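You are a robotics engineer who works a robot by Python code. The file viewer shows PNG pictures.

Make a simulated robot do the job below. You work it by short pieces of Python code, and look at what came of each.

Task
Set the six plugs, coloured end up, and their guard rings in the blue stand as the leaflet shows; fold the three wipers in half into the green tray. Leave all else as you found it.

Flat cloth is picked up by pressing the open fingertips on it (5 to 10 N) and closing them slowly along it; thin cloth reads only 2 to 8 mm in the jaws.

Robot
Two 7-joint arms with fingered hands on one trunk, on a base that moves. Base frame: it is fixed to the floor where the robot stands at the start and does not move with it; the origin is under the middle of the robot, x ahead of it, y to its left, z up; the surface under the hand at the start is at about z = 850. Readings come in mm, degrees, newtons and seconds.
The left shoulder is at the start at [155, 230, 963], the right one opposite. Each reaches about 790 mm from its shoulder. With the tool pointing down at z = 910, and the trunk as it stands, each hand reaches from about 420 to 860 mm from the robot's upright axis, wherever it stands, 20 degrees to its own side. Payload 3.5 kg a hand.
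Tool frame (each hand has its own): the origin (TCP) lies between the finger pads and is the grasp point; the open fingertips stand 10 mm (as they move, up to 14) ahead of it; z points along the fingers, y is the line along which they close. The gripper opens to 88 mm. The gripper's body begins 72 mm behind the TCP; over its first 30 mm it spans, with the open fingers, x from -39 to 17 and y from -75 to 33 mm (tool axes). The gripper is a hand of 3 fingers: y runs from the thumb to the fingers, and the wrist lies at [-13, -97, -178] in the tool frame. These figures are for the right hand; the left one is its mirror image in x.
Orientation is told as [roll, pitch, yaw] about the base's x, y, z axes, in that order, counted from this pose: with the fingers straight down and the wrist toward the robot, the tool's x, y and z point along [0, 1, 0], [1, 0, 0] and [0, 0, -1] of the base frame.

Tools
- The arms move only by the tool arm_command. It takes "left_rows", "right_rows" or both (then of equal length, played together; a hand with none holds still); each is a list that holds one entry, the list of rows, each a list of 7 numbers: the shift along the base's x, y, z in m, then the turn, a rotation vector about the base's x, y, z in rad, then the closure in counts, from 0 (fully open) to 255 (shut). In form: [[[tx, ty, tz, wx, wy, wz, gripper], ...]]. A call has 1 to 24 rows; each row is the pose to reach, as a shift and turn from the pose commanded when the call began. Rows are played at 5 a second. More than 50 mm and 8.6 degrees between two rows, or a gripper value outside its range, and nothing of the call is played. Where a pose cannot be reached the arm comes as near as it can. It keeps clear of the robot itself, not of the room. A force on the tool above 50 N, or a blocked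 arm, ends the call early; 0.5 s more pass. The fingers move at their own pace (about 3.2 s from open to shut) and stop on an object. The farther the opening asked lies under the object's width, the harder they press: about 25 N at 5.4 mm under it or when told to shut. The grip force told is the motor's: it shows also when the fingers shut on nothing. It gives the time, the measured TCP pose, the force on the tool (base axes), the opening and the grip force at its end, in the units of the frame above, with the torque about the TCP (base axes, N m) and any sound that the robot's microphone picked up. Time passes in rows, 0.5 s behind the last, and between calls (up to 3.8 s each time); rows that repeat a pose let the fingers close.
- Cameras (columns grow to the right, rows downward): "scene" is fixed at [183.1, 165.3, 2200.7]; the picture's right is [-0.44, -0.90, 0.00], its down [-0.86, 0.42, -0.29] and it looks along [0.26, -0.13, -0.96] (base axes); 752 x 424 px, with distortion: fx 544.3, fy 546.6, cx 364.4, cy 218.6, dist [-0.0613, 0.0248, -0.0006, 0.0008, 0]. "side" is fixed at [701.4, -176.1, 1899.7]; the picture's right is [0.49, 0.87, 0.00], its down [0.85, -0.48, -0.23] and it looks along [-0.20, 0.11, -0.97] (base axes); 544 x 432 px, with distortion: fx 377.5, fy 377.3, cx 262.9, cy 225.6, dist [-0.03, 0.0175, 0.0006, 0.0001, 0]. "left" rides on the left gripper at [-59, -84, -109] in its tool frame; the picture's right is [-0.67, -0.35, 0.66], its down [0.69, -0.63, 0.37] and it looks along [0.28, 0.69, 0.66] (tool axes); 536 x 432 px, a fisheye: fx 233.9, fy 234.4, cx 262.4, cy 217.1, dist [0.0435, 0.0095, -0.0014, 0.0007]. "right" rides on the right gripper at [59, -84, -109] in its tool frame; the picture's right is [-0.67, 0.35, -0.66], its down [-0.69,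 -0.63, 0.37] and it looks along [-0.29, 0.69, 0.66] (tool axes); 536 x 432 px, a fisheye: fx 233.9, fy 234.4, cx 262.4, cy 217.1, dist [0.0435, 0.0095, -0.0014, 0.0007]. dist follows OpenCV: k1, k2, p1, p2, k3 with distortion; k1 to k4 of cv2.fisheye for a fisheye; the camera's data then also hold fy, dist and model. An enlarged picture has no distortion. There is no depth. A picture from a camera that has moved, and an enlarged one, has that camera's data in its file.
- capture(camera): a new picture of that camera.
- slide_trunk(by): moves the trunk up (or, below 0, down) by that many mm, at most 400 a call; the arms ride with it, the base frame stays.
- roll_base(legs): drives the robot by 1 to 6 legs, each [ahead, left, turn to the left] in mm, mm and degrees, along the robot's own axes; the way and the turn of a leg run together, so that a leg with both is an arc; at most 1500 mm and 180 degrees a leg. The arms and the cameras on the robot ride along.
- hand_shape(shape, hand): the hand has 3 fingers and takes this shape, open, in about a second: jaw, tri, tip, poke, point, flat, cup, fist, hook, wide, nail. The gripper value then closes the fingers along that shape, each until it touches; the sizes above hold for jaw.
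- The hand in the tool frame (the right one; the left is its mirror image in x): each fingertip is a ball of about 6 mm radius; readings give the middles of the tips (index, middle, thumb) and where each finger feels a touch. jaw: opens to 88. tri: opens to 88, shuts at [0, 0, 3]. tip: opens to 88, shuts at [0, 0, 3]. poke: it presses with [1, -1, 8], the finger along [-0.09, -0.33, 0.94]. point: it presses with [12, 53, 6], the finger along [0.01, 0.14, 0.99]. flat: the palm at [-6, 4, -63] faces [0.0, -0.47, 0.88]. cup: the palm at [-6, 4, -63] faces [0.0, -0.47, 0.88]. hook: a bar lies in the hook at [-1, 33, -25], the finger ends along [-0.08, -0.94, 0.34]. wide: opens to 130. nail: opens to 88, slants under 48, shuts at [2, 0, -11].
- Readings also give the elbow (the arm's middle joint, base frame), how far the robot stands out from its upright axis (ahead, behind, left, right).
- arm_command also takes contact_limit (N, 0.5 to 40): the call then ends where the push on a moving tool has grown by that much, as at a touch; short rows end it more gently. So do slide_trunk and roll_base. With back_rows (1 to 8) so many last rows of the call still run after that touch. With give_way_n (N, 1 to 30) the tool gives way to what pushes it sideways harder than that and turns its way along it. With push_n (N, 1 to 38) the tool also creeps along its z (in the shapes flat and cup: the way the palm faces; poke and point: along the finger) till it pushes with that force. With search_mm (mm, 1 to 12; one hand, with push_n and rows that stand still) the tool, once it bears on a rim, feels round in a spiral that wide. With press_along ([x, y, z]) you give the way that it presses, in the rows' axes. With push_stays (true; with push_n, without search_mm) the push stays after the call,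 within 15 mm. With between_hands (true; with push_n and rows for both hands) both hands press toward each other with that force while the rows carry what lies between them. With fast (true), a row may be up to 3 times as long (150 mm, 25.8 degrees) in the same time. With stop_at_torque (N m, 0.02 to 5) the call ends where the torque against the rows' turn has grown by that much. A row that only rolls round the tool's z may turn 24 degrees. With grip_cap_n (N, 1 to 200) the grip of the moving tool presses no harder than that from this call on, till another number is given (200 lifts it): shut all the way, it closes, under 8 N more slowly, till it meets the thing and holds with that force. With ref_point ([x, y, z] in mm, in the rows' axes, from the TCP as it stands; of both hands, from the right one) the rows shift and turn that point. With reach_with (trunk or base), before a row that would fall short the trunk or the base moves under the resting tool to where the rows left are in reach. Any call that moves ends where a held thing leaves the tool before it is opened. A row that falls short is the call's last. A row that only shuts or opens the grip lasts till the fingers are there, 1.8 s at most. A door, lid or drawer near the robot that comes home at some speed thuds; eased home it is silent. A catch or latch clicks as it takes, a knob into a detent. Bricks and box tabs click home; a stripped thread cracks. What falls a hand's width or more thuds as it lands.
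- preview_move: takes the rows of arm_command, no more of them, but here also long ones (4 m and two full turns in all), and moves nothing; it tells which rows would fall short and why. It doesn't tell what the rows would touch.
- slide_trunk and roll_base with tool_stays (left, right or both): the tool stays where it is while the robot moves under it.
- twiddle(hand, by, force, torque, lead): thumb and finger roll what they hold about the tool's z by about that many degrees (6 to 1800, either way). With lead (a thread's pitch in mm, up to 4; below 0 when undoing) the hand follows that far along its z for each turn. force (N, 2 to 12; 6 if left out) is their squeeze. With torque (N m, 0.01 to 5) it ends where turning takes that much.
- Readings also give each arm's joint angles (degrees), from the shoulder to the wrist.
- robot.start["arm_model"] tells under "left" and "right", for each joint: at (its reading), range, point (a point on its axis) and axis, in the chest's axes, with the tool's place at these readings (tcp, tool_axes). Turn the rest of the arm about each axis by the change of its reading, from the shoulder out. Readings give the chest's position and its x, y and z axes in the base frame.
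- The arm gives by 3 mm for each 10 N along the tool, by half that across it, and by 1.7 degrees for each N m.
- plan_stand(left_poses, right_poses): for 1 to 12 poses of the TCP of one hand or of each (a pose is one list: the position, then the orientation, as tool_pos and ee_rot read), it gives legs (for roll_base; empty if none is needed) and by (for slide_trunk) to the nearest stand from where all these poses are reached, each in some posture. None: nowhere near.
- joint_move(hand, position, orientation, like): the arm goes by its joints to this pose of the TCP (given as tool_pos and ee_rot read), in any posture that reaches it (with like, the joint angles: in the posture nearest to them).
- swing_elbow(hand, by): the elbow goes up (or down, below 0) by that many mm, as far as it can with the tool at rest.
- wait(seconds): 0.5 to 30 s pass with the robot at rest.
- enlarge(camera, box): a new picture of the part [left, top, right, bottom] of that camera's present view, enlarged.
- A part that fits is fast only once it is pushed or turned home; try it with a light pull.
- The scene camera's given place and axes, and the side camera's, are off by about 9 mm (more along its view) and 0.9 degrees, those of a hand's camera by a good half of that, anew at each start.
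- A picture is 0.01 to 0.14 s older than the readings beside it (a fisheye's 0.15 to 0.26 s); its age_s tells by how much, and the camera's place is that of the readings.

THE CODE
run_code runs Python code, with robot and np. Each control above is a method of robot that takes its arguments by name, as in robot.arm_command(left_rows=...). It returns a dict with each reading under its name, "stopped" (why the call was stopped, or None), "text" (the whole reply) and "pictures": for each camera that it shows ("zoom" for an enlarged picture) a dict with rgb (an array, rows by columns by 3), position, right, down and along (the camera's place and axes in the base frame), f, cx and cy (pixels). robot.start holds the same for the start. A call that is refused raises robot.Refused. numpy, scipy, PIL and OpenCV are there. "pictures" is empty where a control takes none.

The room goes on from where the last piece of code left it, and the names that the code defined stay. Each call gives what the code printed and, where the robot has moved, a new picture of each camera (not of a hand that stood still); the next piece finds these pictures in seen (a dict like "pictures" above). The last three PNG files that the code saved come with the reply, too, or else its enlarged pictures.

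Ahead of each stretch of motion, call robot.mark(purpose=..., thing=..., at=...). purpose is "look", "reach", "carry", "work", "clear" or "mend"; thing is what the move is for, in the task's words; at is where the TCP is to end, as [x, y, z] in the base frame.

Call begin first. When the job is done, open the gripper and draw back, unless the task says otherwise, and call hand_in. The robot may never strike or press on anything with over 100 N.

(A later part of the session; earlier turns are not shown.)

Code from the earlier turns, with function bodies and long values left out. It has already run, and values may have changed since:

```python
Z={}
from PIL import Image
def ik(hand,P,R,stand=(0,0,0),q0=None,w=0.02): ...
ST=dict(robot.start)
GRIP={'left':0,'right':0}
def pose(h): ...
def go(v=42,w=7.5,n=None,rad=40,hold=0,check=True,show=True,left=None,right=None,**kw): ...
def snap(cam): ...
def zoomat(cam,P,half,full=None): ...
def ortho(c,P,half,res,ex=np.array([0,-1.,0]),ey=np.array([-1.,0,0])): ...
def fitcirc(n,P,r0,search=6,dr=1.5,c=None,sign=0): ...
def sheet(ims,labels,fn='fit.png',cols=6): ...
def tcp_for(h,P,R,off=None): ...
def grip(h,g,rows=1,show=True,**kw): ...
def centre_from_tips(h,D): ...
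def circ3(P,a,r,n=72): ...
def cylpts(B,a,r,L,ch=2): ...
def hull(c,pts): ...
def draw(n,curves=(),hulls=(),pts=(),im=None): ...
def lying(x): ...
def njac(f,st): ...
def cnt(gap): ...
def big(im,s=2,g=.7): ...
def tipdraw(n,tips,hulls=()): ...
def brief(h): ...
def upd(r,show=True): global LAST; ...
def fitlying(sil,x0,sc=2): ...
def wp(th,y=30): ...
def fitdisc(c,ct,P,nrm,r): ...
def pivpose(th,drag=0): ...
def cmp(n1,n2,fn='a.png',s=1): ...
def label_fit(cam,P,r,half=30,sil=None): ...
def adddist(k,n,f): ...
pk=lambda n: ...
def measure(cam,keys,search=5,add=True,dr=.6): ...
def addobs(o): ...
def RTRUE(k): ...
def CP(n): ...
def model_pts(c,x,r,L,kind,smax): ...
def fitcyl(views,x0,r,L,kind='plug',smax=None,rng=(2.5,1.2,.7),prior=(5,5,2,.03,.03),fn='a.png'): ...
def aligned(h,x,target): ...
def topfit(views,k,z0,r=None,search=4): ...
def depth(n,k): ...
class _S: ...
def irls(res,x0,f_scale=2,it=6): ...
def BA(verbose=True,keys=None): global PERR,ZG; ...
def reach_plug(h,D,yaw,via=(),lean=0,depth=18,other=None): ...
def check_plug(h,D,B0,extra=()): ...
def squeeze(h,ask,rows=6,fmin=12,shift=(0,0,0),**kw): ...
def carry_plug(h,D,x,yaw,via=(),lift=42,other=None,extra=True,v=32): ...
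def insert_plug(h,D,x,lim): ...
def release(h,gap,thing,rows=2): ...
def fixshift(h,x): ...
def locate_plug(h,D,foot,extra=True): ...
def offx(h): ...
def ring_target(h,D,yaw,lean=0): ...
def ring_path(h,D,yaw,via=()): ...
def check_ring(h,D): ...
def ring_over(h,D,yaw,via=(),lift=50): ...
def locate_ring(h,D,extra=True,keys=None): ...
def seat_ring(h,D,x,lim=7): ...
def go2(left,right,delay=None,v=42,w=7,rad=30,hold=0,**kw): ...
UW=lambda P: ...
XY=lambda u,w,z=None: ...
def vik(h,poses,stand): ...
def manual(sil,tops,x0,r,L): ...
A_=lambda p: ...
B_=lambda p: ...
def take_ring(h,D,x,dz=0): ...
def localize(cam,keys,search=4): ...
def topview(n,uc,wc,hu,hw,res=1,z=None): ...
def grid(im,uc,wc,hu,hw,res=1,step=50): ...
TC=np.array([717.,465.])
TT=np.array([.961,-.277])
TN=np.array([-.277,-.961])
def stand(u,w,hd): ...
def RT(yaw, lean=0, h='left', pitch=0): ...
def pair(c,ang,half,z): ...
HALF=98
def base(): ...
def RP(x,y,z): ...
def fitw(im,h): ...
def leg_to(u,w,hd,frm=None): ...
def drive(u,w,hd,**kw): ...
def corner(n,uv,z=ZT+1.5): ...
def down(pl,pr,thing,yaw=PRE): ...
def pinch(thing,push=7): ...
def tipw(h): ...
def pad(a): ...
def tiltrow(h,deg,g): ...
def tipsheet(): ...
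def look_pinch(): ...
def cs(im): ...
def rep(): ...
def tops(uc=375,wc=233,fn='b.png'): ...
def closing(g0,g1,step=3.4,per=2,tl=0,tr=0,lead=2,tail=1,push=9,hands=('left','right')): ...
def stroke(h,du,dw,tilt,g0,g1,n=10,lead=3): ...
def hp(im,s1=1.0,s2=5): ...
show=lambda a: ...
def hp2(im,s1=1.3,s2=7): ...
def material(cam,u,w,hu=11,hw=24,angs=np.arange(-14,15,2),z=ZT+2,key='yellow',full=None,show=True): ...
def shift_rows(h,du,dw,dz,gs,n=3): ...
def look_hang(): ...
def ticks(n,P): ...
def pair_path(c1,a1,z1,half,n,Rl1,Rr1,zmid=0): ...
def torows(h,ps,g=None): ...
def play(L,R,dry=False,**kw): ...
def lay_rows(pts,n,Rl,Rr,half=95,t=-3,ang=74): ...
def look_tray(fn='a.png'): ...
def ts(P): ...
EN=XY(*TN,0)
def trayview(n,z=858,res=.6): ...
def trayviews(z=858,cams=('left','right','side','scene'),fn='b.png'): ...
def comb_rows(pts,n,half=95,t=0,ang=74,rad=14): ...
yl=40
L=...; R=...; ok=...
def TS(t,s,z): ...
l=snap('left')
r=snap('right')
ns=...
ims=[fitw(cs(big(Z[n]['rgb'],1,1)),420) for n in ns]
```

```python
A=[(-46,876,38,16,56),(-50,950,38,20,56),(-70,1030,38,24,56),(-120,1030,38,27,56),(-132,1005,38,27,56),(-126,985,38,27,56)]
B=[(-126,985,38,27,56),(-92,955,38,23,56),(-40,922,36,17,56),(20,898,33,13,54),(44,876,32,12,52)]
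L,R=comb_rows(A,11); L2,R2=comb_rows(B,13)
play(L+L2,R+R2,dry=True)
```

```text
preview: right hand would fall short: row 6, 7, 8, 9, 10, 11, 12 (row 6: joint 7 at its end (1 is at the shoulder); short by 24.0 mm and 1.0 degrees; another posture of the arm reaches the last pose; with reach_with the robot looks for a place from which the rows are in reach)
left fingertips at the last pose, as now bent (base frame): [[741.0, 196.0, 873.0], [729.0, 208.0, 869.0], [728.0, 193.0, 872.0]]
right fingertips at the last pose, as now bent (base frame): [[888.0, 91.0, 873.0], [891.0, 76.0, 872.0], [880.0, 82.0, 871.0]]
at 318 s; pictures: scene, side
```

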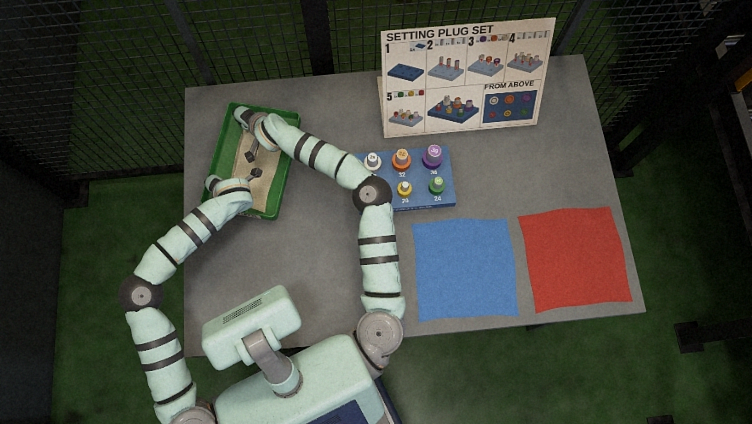

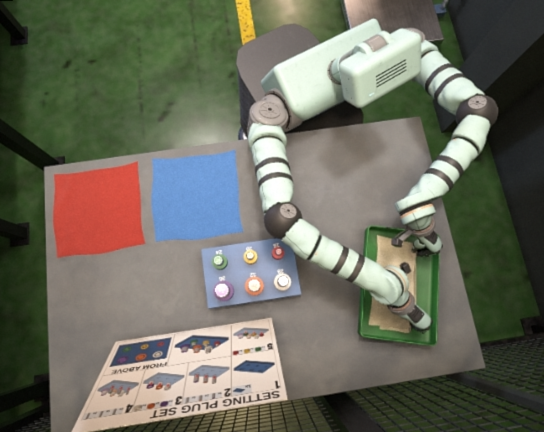

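```python
S=tuple(ST['robot x, y, heading'])
for s,z in [(-70,1030),(-120,1030),(-132,1005),(-126,985),(-92,955)]:
    P=pair(TC+s*TN,74,95,z)[1]; out=[]
    for y,p in [(30,20),(30,27),(34,27),(30,35),(34,35),(38,35),(38,42)]:
        q,e=ik('right',P,RT(y,0,'right',p),S,q0=ST['right_joint angles']); out.append(f'({y},{p}):{e:.0f}/q4={q[3]:.0f},q6={q[5]:.0f},q7={q[6]:.0f}')
    print(s,z,' '.join(out))
for y,p in [(32,28),(32,33),(35,35)]:
    A=[(-46,876,38,16,56),(-50,950,36,22,56),(-70,1028,y,p-3,56),(-118,1028,y,p,56),(-130,1005,y,p,56),(-124,985,y,p,56)]
    B=[(-124,985,y,p,56),(-92,955,35,24,56),(-40,922,36,17,56),(20,898,33,13,54),(44,876,32,12,52)]
    L,R=comb_rows(A,11); L2,R2=comb_rows(B,13); print(y,p)
    play(L+L2,R+R2,dry=True)
```

```text
-70 1030 (30,20):1/q4=45,q6=52,q7=-169 (30,27):0/q4=56,q6=48,q7=-155 (34,27):0/q4=55,q6=47,q7=-162 (30,35):0/q4=66,q6=43,q7=-138 (34,35):0/q4=65,q6=39,q7=-144 (38,35):0/q4=64,q6=36,q7=-153 (38,42):0/q4=70,q6=33,q7=-138
-120 1030 (30,20):15/q4=31,q6=51,q7=-169 (30,27):0/q4=33,q6=49,q7=-167 (34,27):4/q4=37,q6=43,q7=-169 (30,35):0/q4=49,q6=40,q7=-144 (34,35):0/q4=48,q6=37,q7=-151 (38,35):0/q4=47,q6=35,q7=-161 (38,42):0/q4=56,q6=30,q7=-142
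-132 1005 (30,20):14/q4=29,q6=49,q7=-169 (30,27):0/q4=32,q6=46,q7=-164 (34,27):2/q4=34,q6=41,q7=-169 (30,35):0/q4=48,q6=38,q7=-140 (34,35):0/q4=47,q6=35,q7=-148 (38,35):0/q4=46,q6=33,q7=-158 (38,42):0/q4=54,q6=29,q7=-139
-126 985 (30,20):7/q4=30,q6=49,q7=-169 (30,27):0/q4=41,q6=44,q7=-156 (34,27):0/q4=40,q6=42,q7=-164 (30,35):0/q4=53,q6=39,q7=-135 (34,35):0/q4=53,q6=35,q7=-141 (38,35):0/q4=51,q6=31,q7=-151 (38,42):0/q4=58,q6=30,q7=-135
-92 955 (30,20):0/q4=49,q6=49,q7=-159 (30,27):0/q4=59,q6=43,q7=-142 (34,27):0/q4=58,q6=39,q7=-149 (30,35):0/q4=67,q6=43,q7=-128 (34,35):0/q4=66,q6=38,q7=-133 (38,35):0/q4=65,q6=32,q7=-140 (38,42):0/q4=70,q6=33,q7=-131
32 28
preview: every row is in reach
left fingertips at the last pose, as now bent (base frame): [[741.0, 196.0, 873.0], [729.0, 208.0, 869.0], [728.0, 193.0, 872.0]]
right fingertips at the last pose, as now bent (base frame): [[888.0, 91.0, 873.0], [891.0, 76.0, 872.0], [880.0, 82.0, 871.0]]
32 33
preview: every row is in reach
left fingertips at the last pose, as now bent (base frame): [[741.0, 196.0, 873.0], [729.0, 208.0, 869.0], [728.0, 193.0, 872.0]]
right fingertips at the last pose, as now bent (base frame): [[888.0, 91.0, 873.0], [891.0, 76.0, 872.0], [880.0, 82.0, 871.0]]
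35 35
preview: every row is in reach
left fingertips at the last pose, as now bent (base frame): [[741.0, 196.0, 873.0], [729.0, 208.0, 869.0], [728.0, 193.0, 872.0]]
right fingertips at the last pose, as now bent (base frame): [[888.0, 91.0, 873.0], [891.0, 76.0, 872.0], [880.0, 82.0, 871.0]]
at 318 s; pictures: scene, side
```

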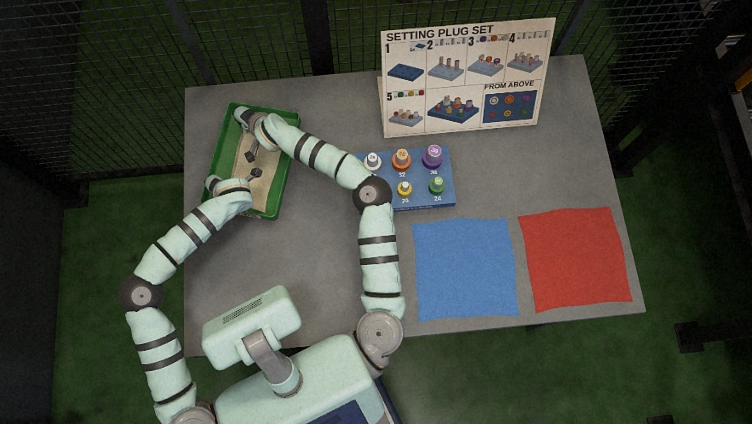

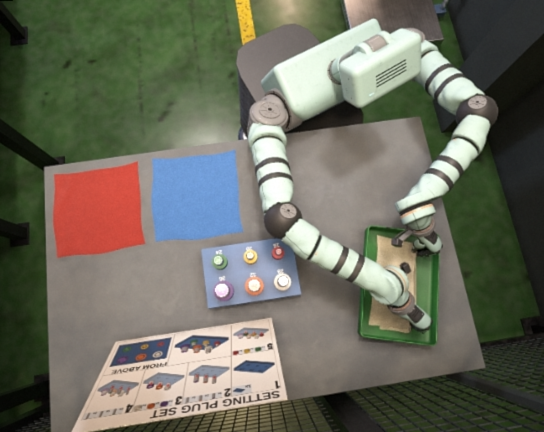

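```python
y,p=32,30
A=[(-46,876,38,16,56),(-50,950,36,22,56),(-70,1028,y,p-3,56),(-118,1028,y,p,56),(-130,1005,y,p,56),(-124,985,y,p,56)]
B=[(-124,985,y,p,56),(-92,955,35,24,56),(-40,922,36,17,56),(20,898,33,13,54),(42,876,32,12,52)]
robot.mark(purpose='mend',thing='yellow wiper (fold into the green tray)',at=list(pair(TC+42*TN,74,95,876)[0]))
L,R=comb_rows(A,11); ok=play(L,R)
if ok:
    L,R=comb_rows(B,13); play(L+[L[-1]]*2,R+[R[-1]]*2)
rep(); print(ST['right_elbow'],ST['right_joint angles'],ST['left_joint angles']); look_tray(); trayviews()
```

```text
left [613.9 450.8] 875.3 rot [-7.8, 0.0, 31.0] F [-0.4, 2.0, 1.8] load at y=-22 gap 0.0 grip 7.6 [[-5.2, 6.0, 3.6], [10.8, 0.6, 4.1], [-1.7, -7.8, 4.6]] None
right [796.6 399.6] 875.6 rot [-0.1, -12.0, 11.3] F [0.8, -0.8, 2.0] load at y=-126 gap 0.0 grip 7.8 [[5.4, 2.5, 3.5], [-8.3, 2.6, 5.3], [-1.4, -5.9, 3.6]] None
325.4 None
[506.0, -91.0, 1059.0] [128.6, 68.4, -101.3, 81.2, -108.7, 46.5, -153.4] [140.3, 20.1, -92.1, 73.0, 116.6, -108.2, 150.1]
at 325 s; pictures: scene, right, left, side, a.png, b.png
```

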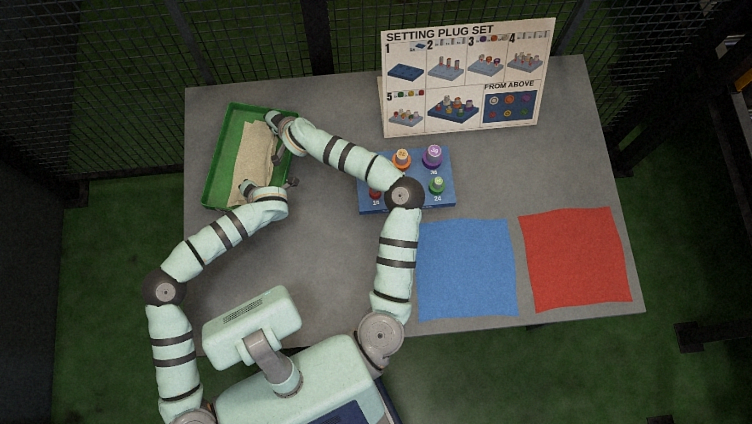

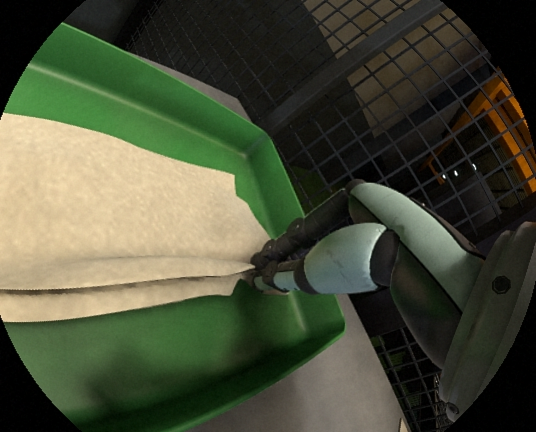

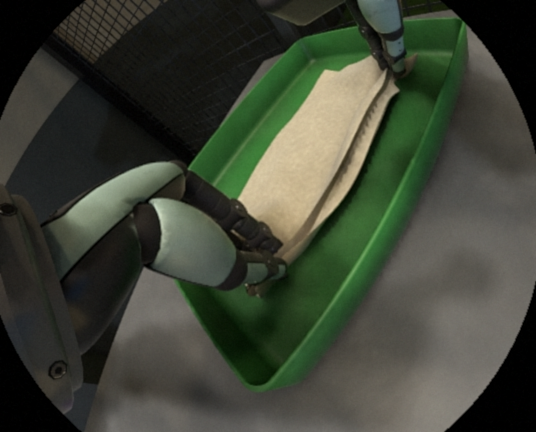

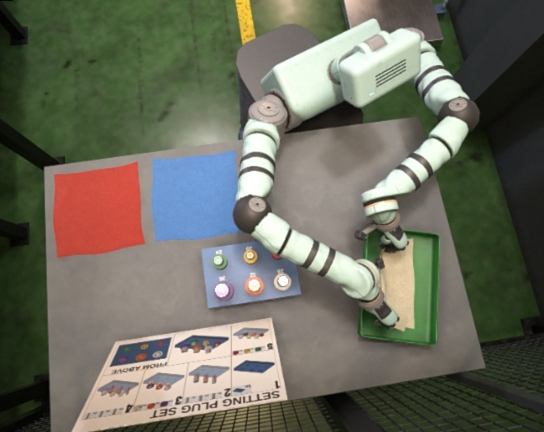

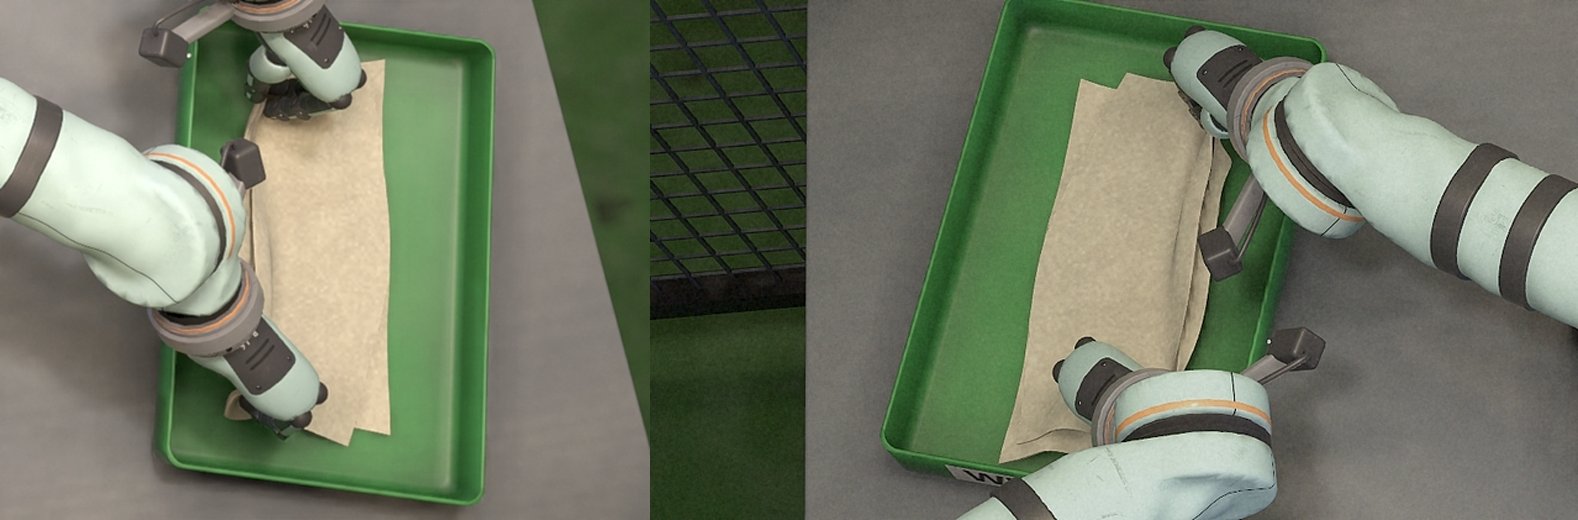

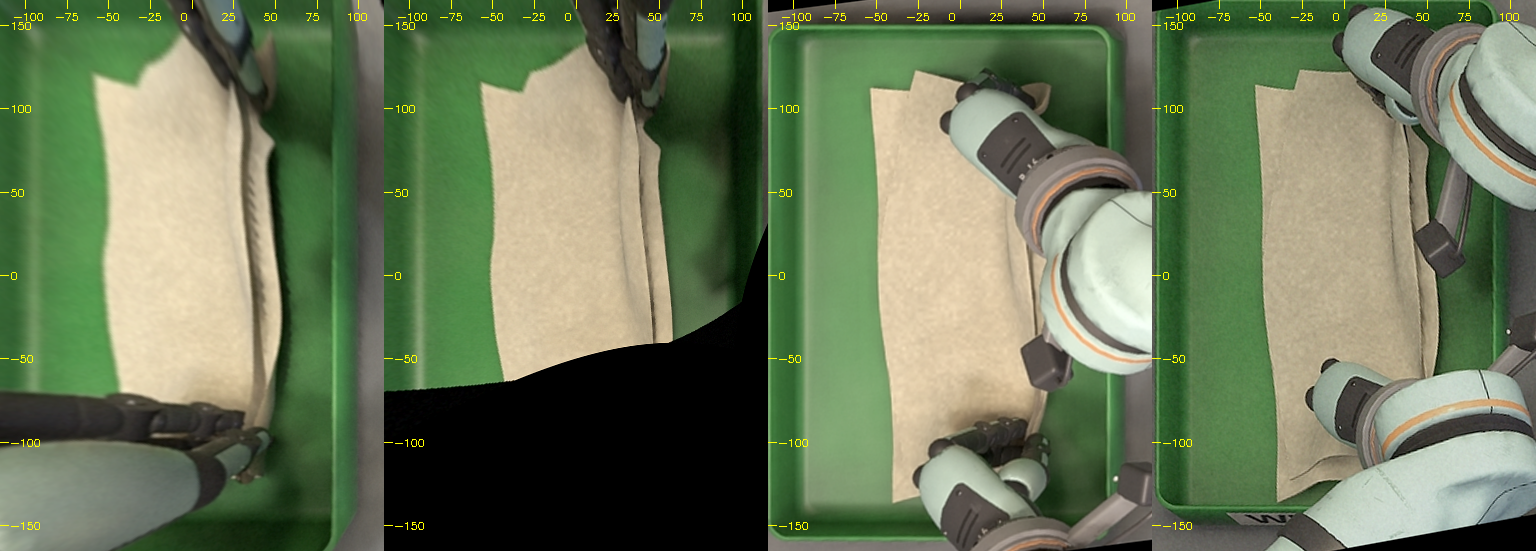

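```python
robot.mark(purpose='work',thing='yellow wiper (fold into the green tray)',at=list(pair(TC+62*TN,74,95,875)[0]))
L,R=comb_rows([(42,875.5,32,12,52),(62,875,32,12,52)],4,rad=2); play(L+[L[-1]]*2,R+[R[-1]]*2,contact_limit=8)
rep(); look_tray(); trayviews()
```

```text
left [608.  432.2] 875.0 rot [-8.1, 0.1, 31.0] F [1.2, 2.0, 0.3] load at y=-97 gap 0.0 grip 8.6 [[-5.2, 6.0, 3.6], [10.8, 0.6, 4.1], [-1.7, -7.8, 4.6]] None
right [791.  378.8] 874.6 rot [0.0, -12.0, 10.7] F [-0.3, 2.5, 2.5] load at y=-154 gap 0.0 grip 7.8 [[5.4, 2.5, 3.5], [-8.3, 2.6, 5.3], [-1.4, -5.9, 3.6]] None
327.1 None
at 327 s; pictures: scene, right, left, side, a.png, b.png
```

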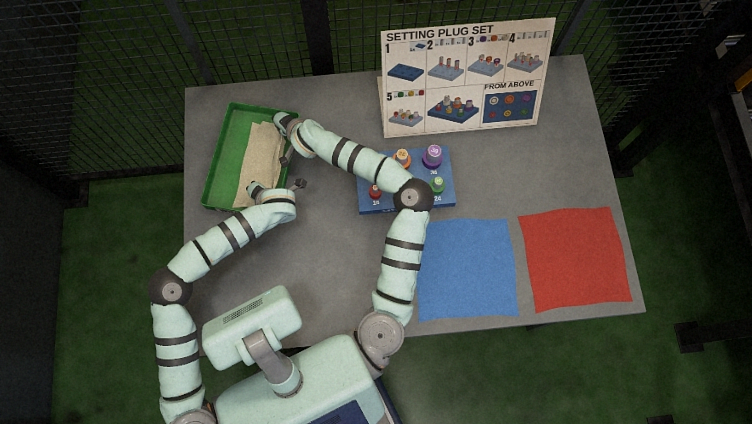

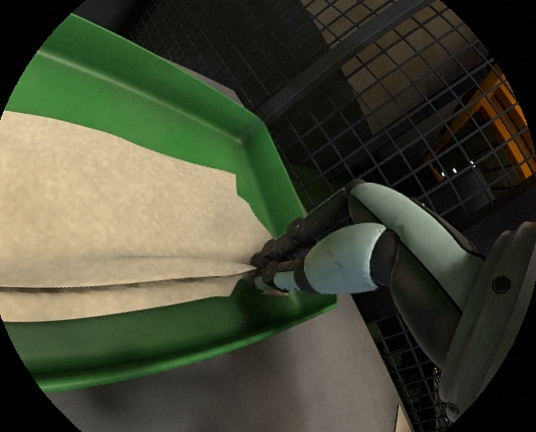

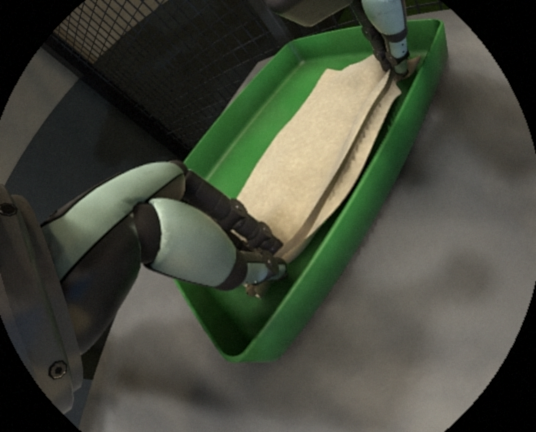

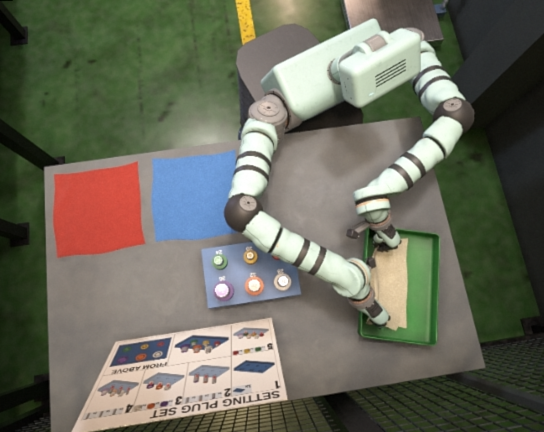

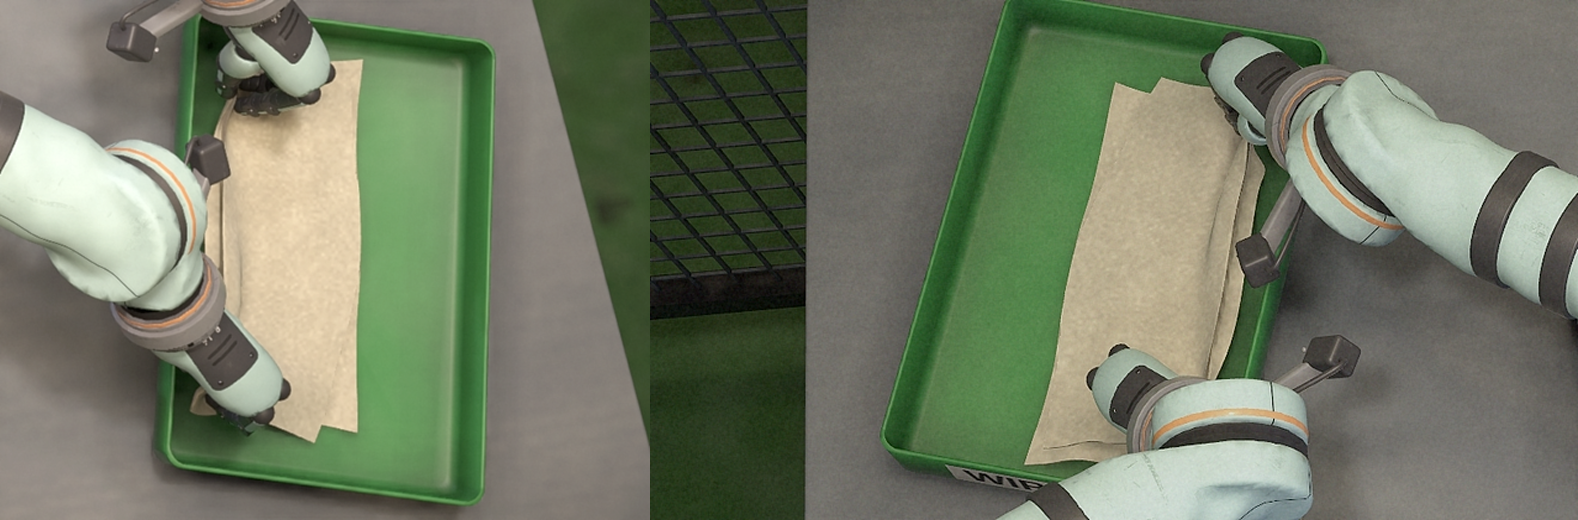

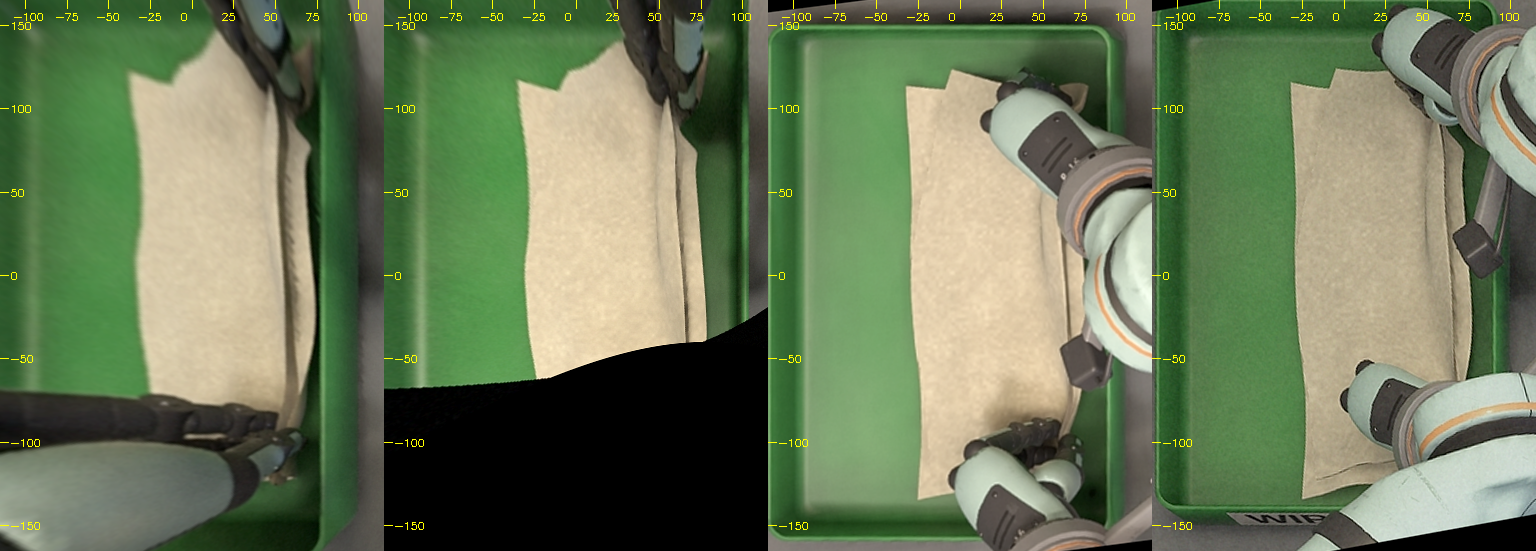

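```python
Pl,Rl=pose('left'); Pr,Rr=pose('right'); g=cnt(17)
robot.mark(purpose='clear',thing='yellow wiper',at=list(Pl+[0,0,70]))
L=[(Pl-2*EN,Rl,g)]*4+[(Pl-3*EN+[0,0,z],Rl,g) for z in (5,15,30,50,70,80,80)]
R=[(Pr-2*EN,Rr,g)]*4+[(Pr-3*EN+[0,0,z],Rr,g) for z in (5,15,30,50,70,80,80)]
play(L,R); rep(); look_tray(); trayviews()
```

```text
left [609.5 434.8] 954.5 rot [-8.1, 0.1, 31.0] F [1.0, 0.9, -0.7] load at y=1 gap 18.9 grip 0.1 [[-4.1, 15.4, 2.6], [9.2, 15.7, 3.5], [0.3, -16.0, 2.3]] None
right [791.2 381.6] 954.1 rot [0.0, -11.9, 10.8] F [0.0, -1.7, -0.2] load at y=62 gap 17.7 grip 0.1 [[5.5, 14.7, 3.9], [-8.9, 14.7, 4.4], [-0.5, -17.0, 2.4]] None
329.8 None
at 330 s; pictures: scene, right, left, side, a.png, b.png
```

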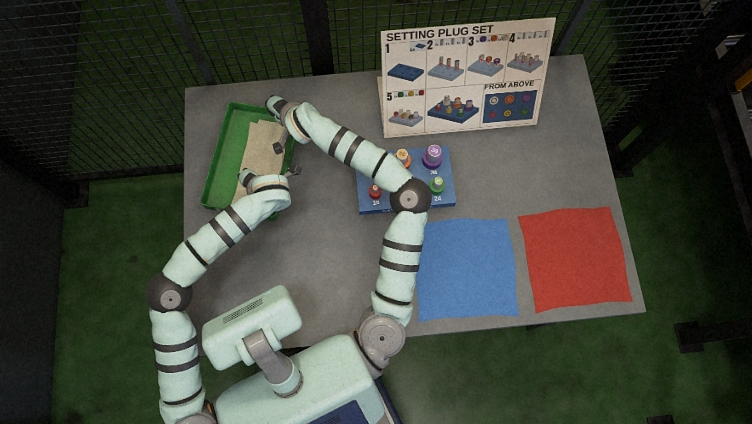

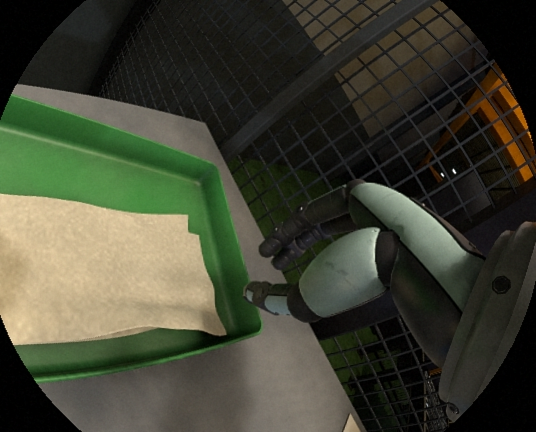

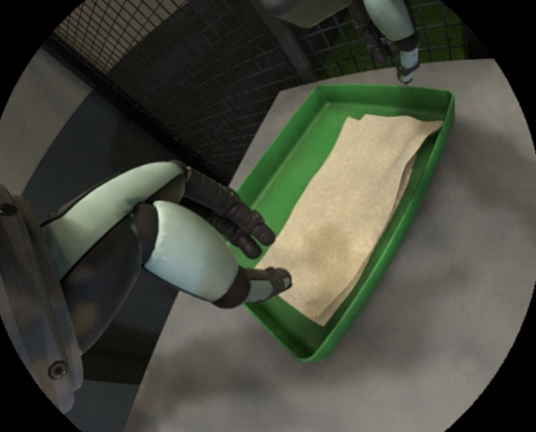

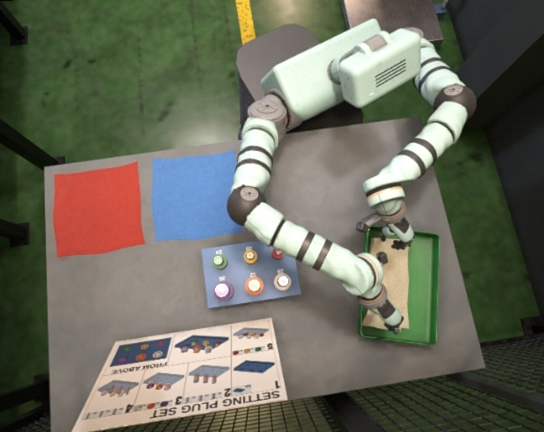

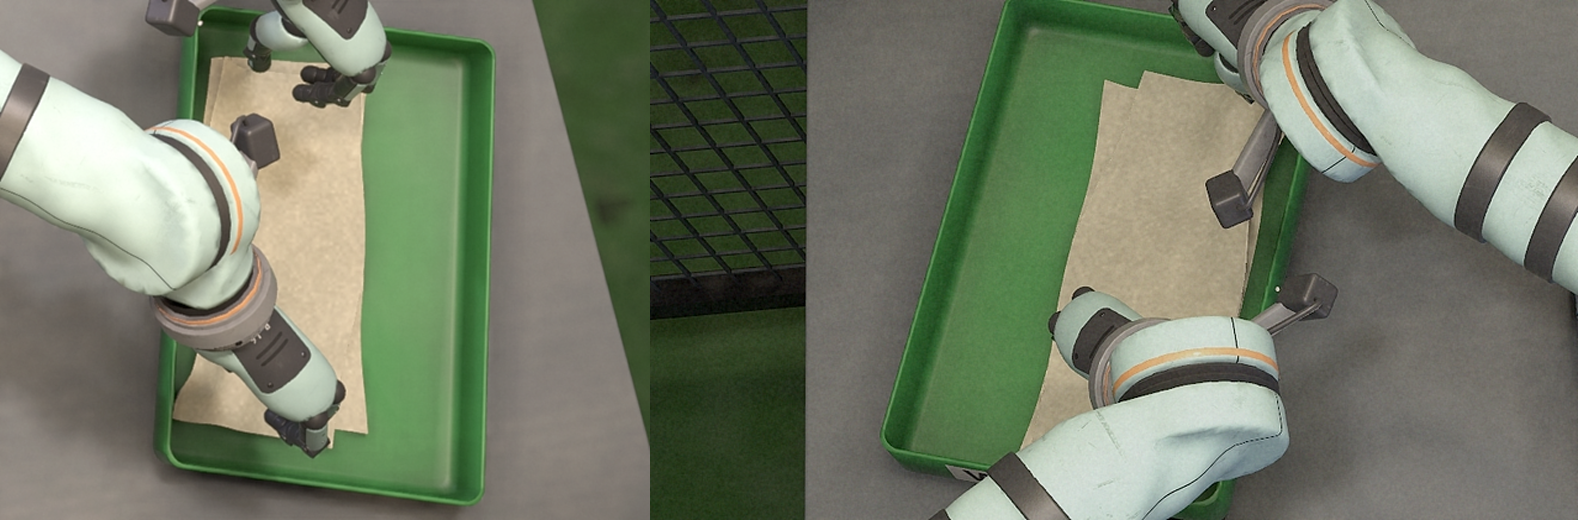

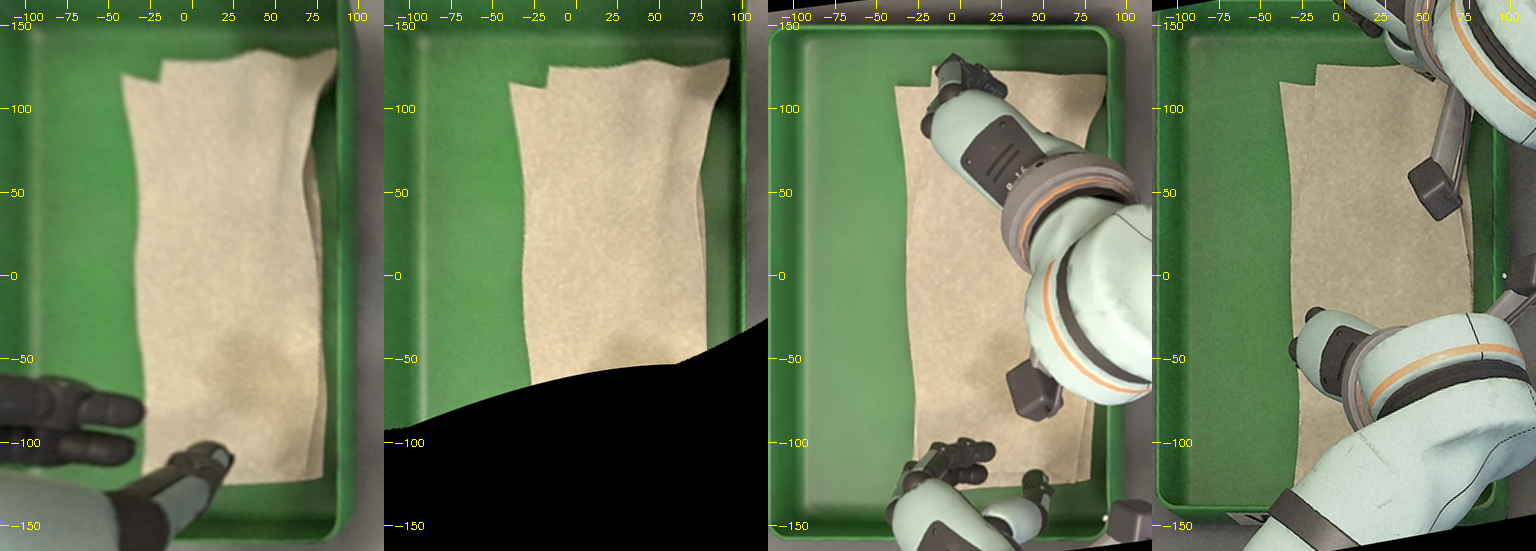

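```python
l=snap('left'); r=snap('right')
ns=[zoomat('left',TS(-100,35,858),70,l),zoomat('left',TS(70,55,860),75,l),zoomat('right',TS(95,35,860),70,r),zoomat('side',TS(-100,25,858),75),zoomat('side',TS(100,25,858),75),zoomat('scene',TS(-90,10,858),75)]
ims=[fitw(cs(big(Z[n]['rgb'],1,1)),450) for n in ns]
Image.fromarray(np.hstack(ims[:3])).save('a.png'); Image.fromarray(np.hstack(ims[3:])).save('b.png')
```

```text
at 330 s; pictures: a.png, b.png
```

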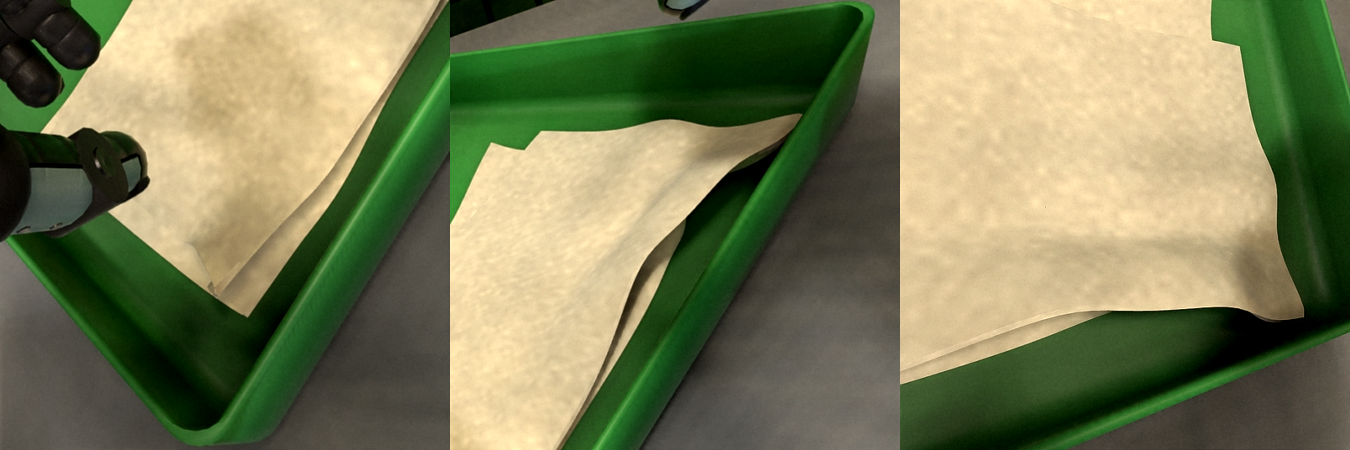

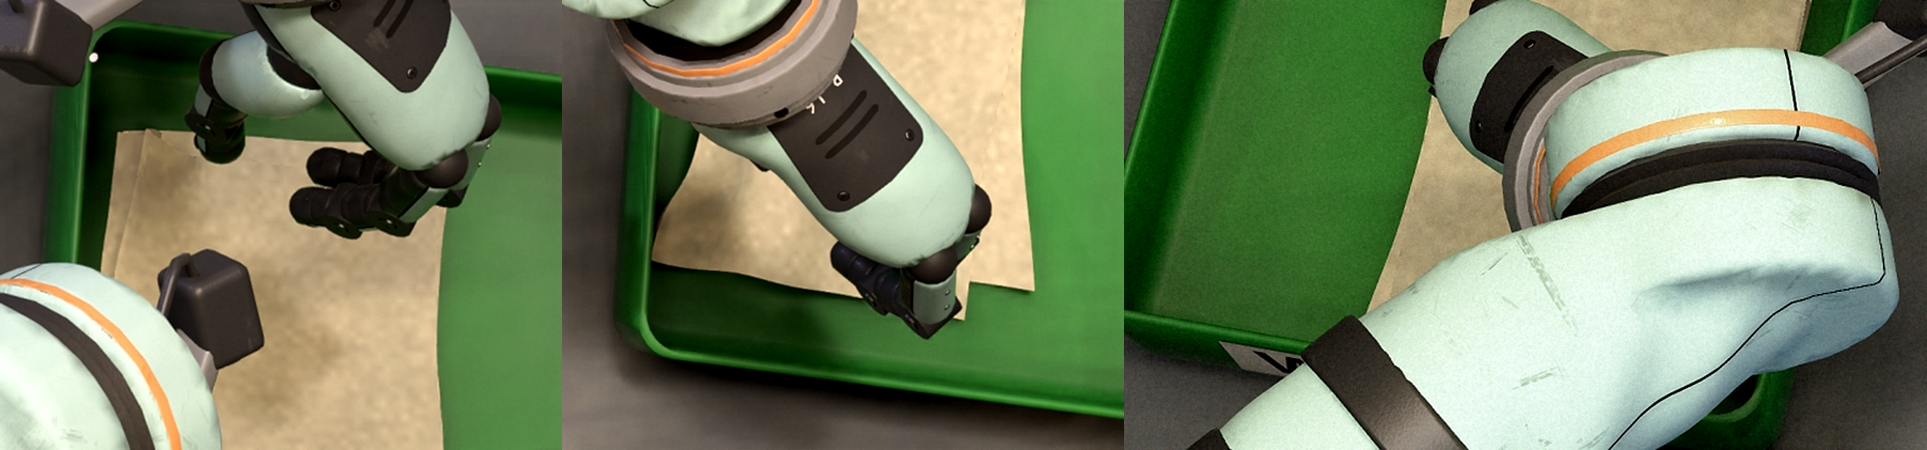

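```python
Pr,Rr=pose('right'); off=Rr@np.array(ST['right_fingertips'][2])
T0=TS(100,14,869)-off
robot.mark(purpose='work',thing='yellow wiper (smooth the upper layer)',at=list(TS(96,-8,863)-off))
go(right=[(T0+[0,0,25],Rr),(T0,Rr)],v=26,rad=15)
d=(-4*TT-22*TN); rr=stroke('right',d[0],d[1],0,GRIP['right'],GRIP['right'],n=6,lead=6)
upd(robot.arm_command(right_rows=[rr],push_n=4)); rep(); print('thumb',tipw('right')[2],ts(tipw('right')[2])); trayviews()
```

```text
left [609.2 434.6] 954.7 rot [-8.1, 0.1, 31.0] F [0.4, 1.2, -0.4] load at y=-57 gap 18.9 grip 0.1 [[-4.1, 15.4, 2.6], [9.2, 15.7, 3.5], [0.3, -16.0, 2.3]] None
right [826.7 456.3] 870.9 rot [0.0, -11.9, 10.8] F [-1.1, -2.3, 1.1] load at y=-17 gap 17.7 grip 0.1 [[5.5, 14.7, 3.9], [-8.9, 14.7, 4.4], [-0.5, -17.0, 2.4]] None
334.2 None
thumb [919.54 126.18 865.05] [97.4 -9.7]
at 334 s; pictures: scene, right, side, b.png
```

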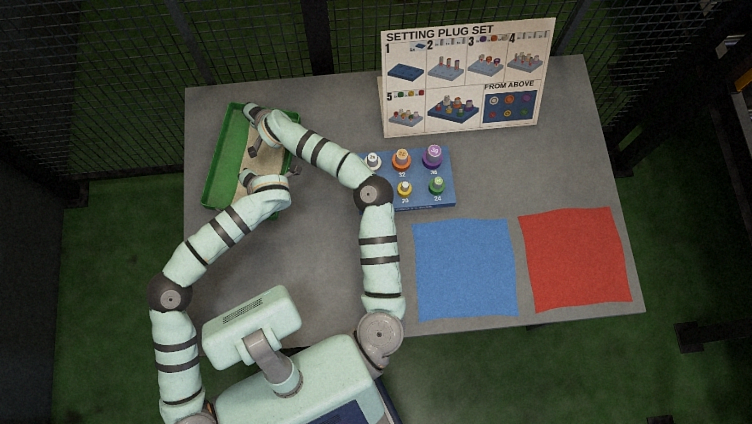

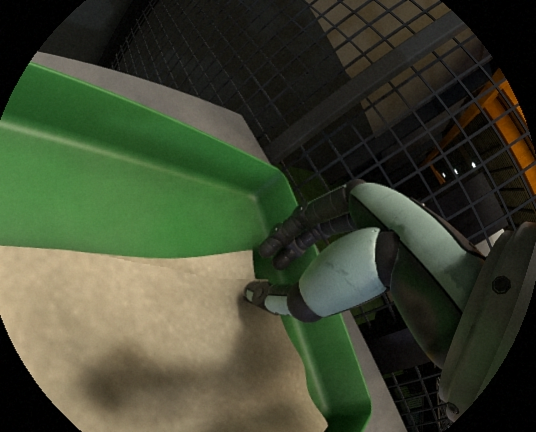

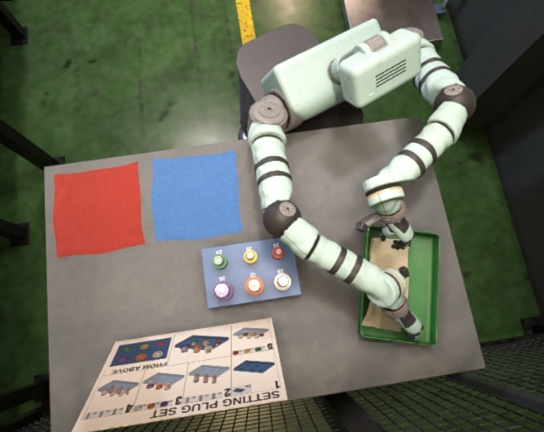

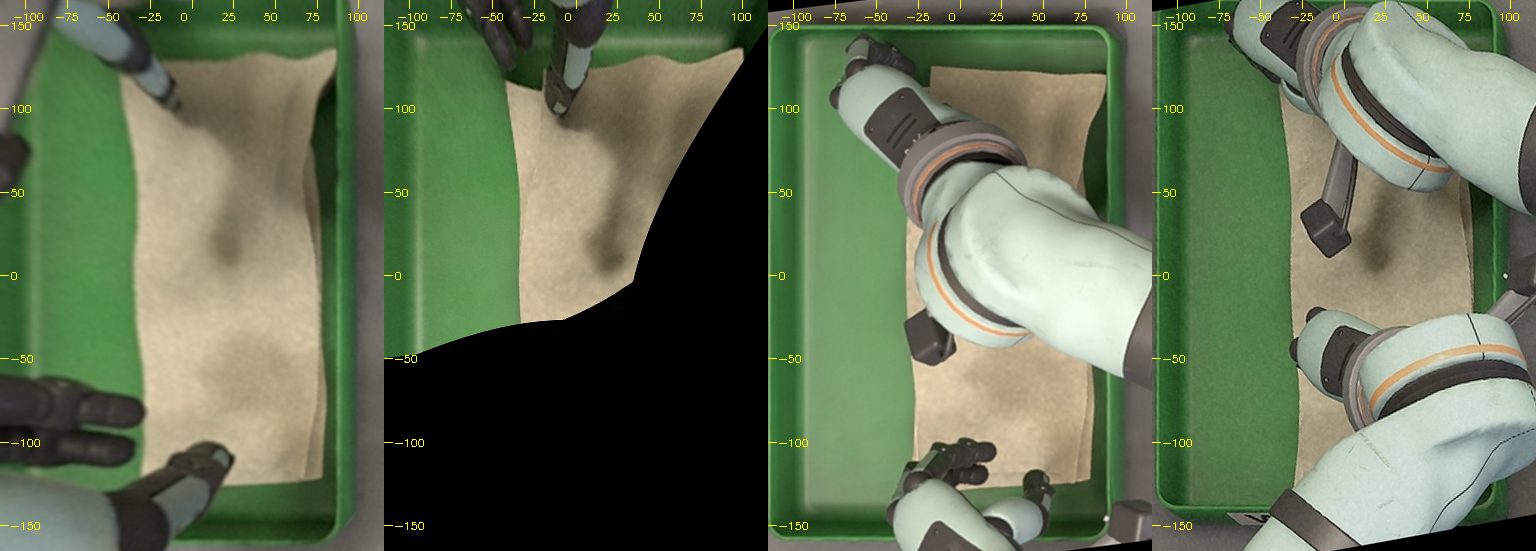

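```python
g=GRIP['right']; Pr,Rr=pose('right')
go(right=[(TS(102,10,866)-off,Rr)],n=3)
upd(robot.arm_command(right_rows=[[[0,0,0,0,0,0,g]]*6],push_n=7)); rep(); print('thumb',tipw('right')[2],ts(tipw('right')[2]))
d=(-3*TT-12*TN); rr=stroke('right',d[0],d[1],0,g,g,n=4,lead=0)
upd(robot.arm_command(right_rows=[rr],push_n=6)); rep(); print('thumb',tipw('right')[2],ts(tipw('right')[2])); trayviews()
```

```text
left [608.8 434.4] 954.8 rot [-8.1, 0.1, 31.0] F [0.1, 1.0, -0.1] load at y=-44 gap 18.9 grip 0.0 [[-4.1, 15.4, 2.6], [9.2, 15.7, 3.5], [0.3, -16.0, 2.3]] None
right [825.7 436.3] 868.9 rot [0.0, -11.9, 10.7] F [-3.3, -0.3, 5.9] load at y=-1 gap 17.9 grip 0.1 [[5.5, 14.7, 3.9], [-8.9, 14.7, 4.4], [-0.4, -14.6, 3.3]] None
336.5 None
thumb [913.91 108.48 862.66] [103.6   7.8]
left [608.9 434.5] 955.0 rot [-8.1, 0.1, 31.0] F [0.3, 1.0, -0.2] load at y=-74 gap 18.9 grip 0.1 [[-4.1, 15.4, 2.6], [9.2, 15.7, 3.5], [0.3, -16.0, 2.3]] None
right [826.6 447.9] 868.7 rot [0.0, -11.9, 10.7] F [-0.1, -4.1, 4.5] load at y=-26 gap 19.4 grip 0.0 [[5.5, 14.7, 3.9], [-8.9, 14.7, 4.4], [0.0, -15.3, 1.4]] None
337.6 None
thumb [917.77 119.17 864.18] [100.2  -3.1]
at 338 s; pictures: scene, right, side, b.png
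```

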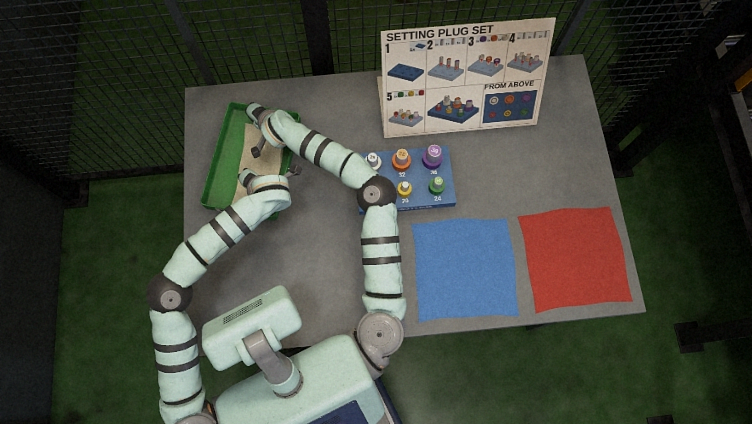

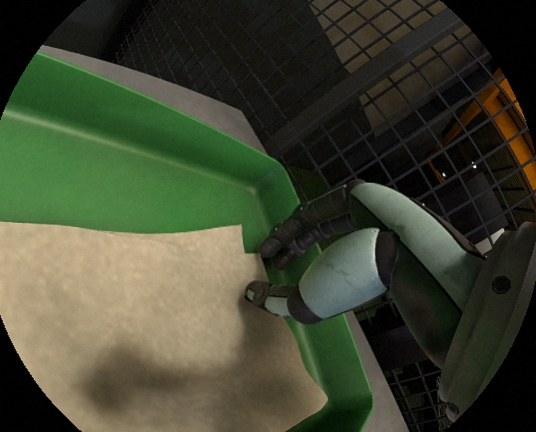

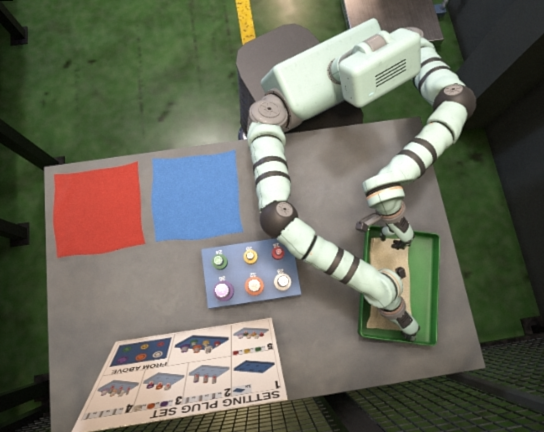

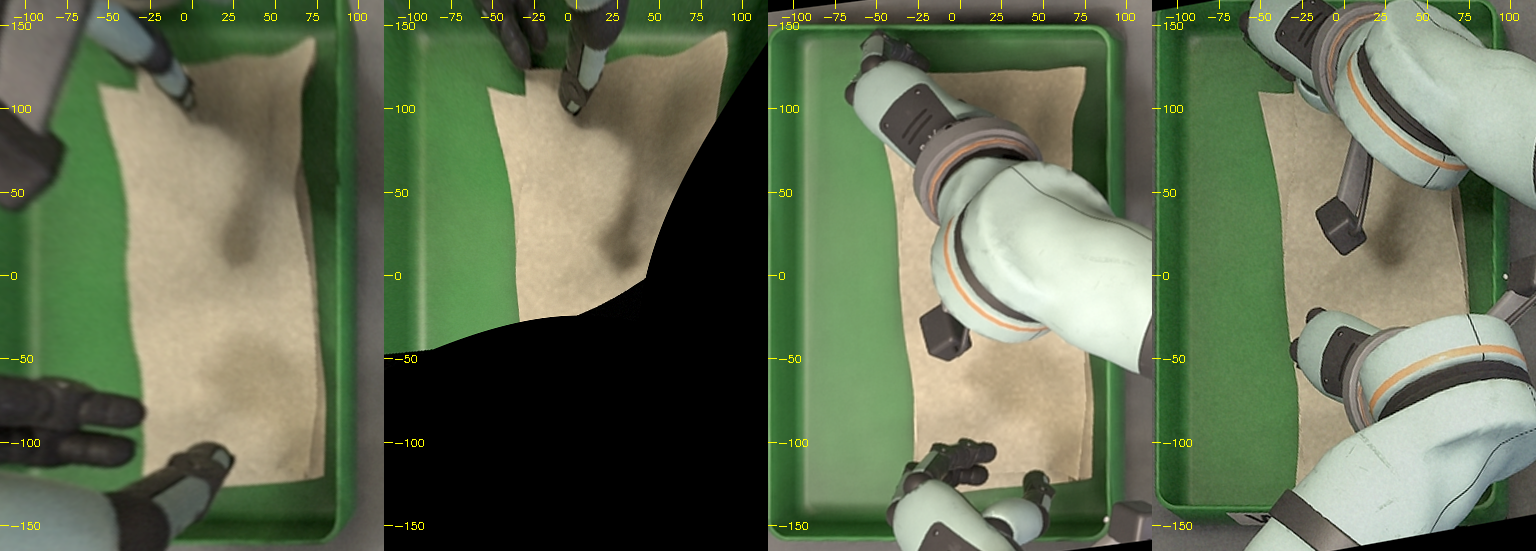

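```python
GAP=30; g=int(cnt(GAP)); PRE=-9; PIT=7
def to_ready(thing,up=()):
    b,Rb,hd=base(); tl,tr=RP(472,HALF,965),RP(472,-HALF,965)
    robot.mark(purpose='clear',thing=thing,at=list(tl))
    Pl,Rl=pose('left'); Pr,Rr=pose('right')
    lift=lambda P,R:[(np.array([*P[:2],P[2]+15]),R,None),(np.array([*P[:2],955]),R,None)] if P[2]<930 else []
    go2(lift(Pl,Rl)+[(tl,RT(hd+21+PRE,0,'left',PIT),g)],lift(Pr,Rr)+[(tr,RT(hd+21+PRE,0,'right',PIT),g)],v=40,w=7,rad=30,hold=1)
to_ready('yellow wiper')
robot.mark(purpose='reach',thing='blue wiper',at=list(XY(372,-52+HALF,863)))
drive(-100,-53,0); trayviews(cams=('side','scene'))
```

```text
leg [-174.  -370.3  -20.5] -> stand [-105.8   -52.83] 0.8 stopped None t 344.4
left [367.78  58.49] 965.9 gap 31.1 F [0.0, 1.4, 0.7]
right [ 370.47 -137.15] 963.6 gap 30.3 F [1.4, -0.8, -0.2]
at 344 s; pictures: scene, right, left, side, b.png
```

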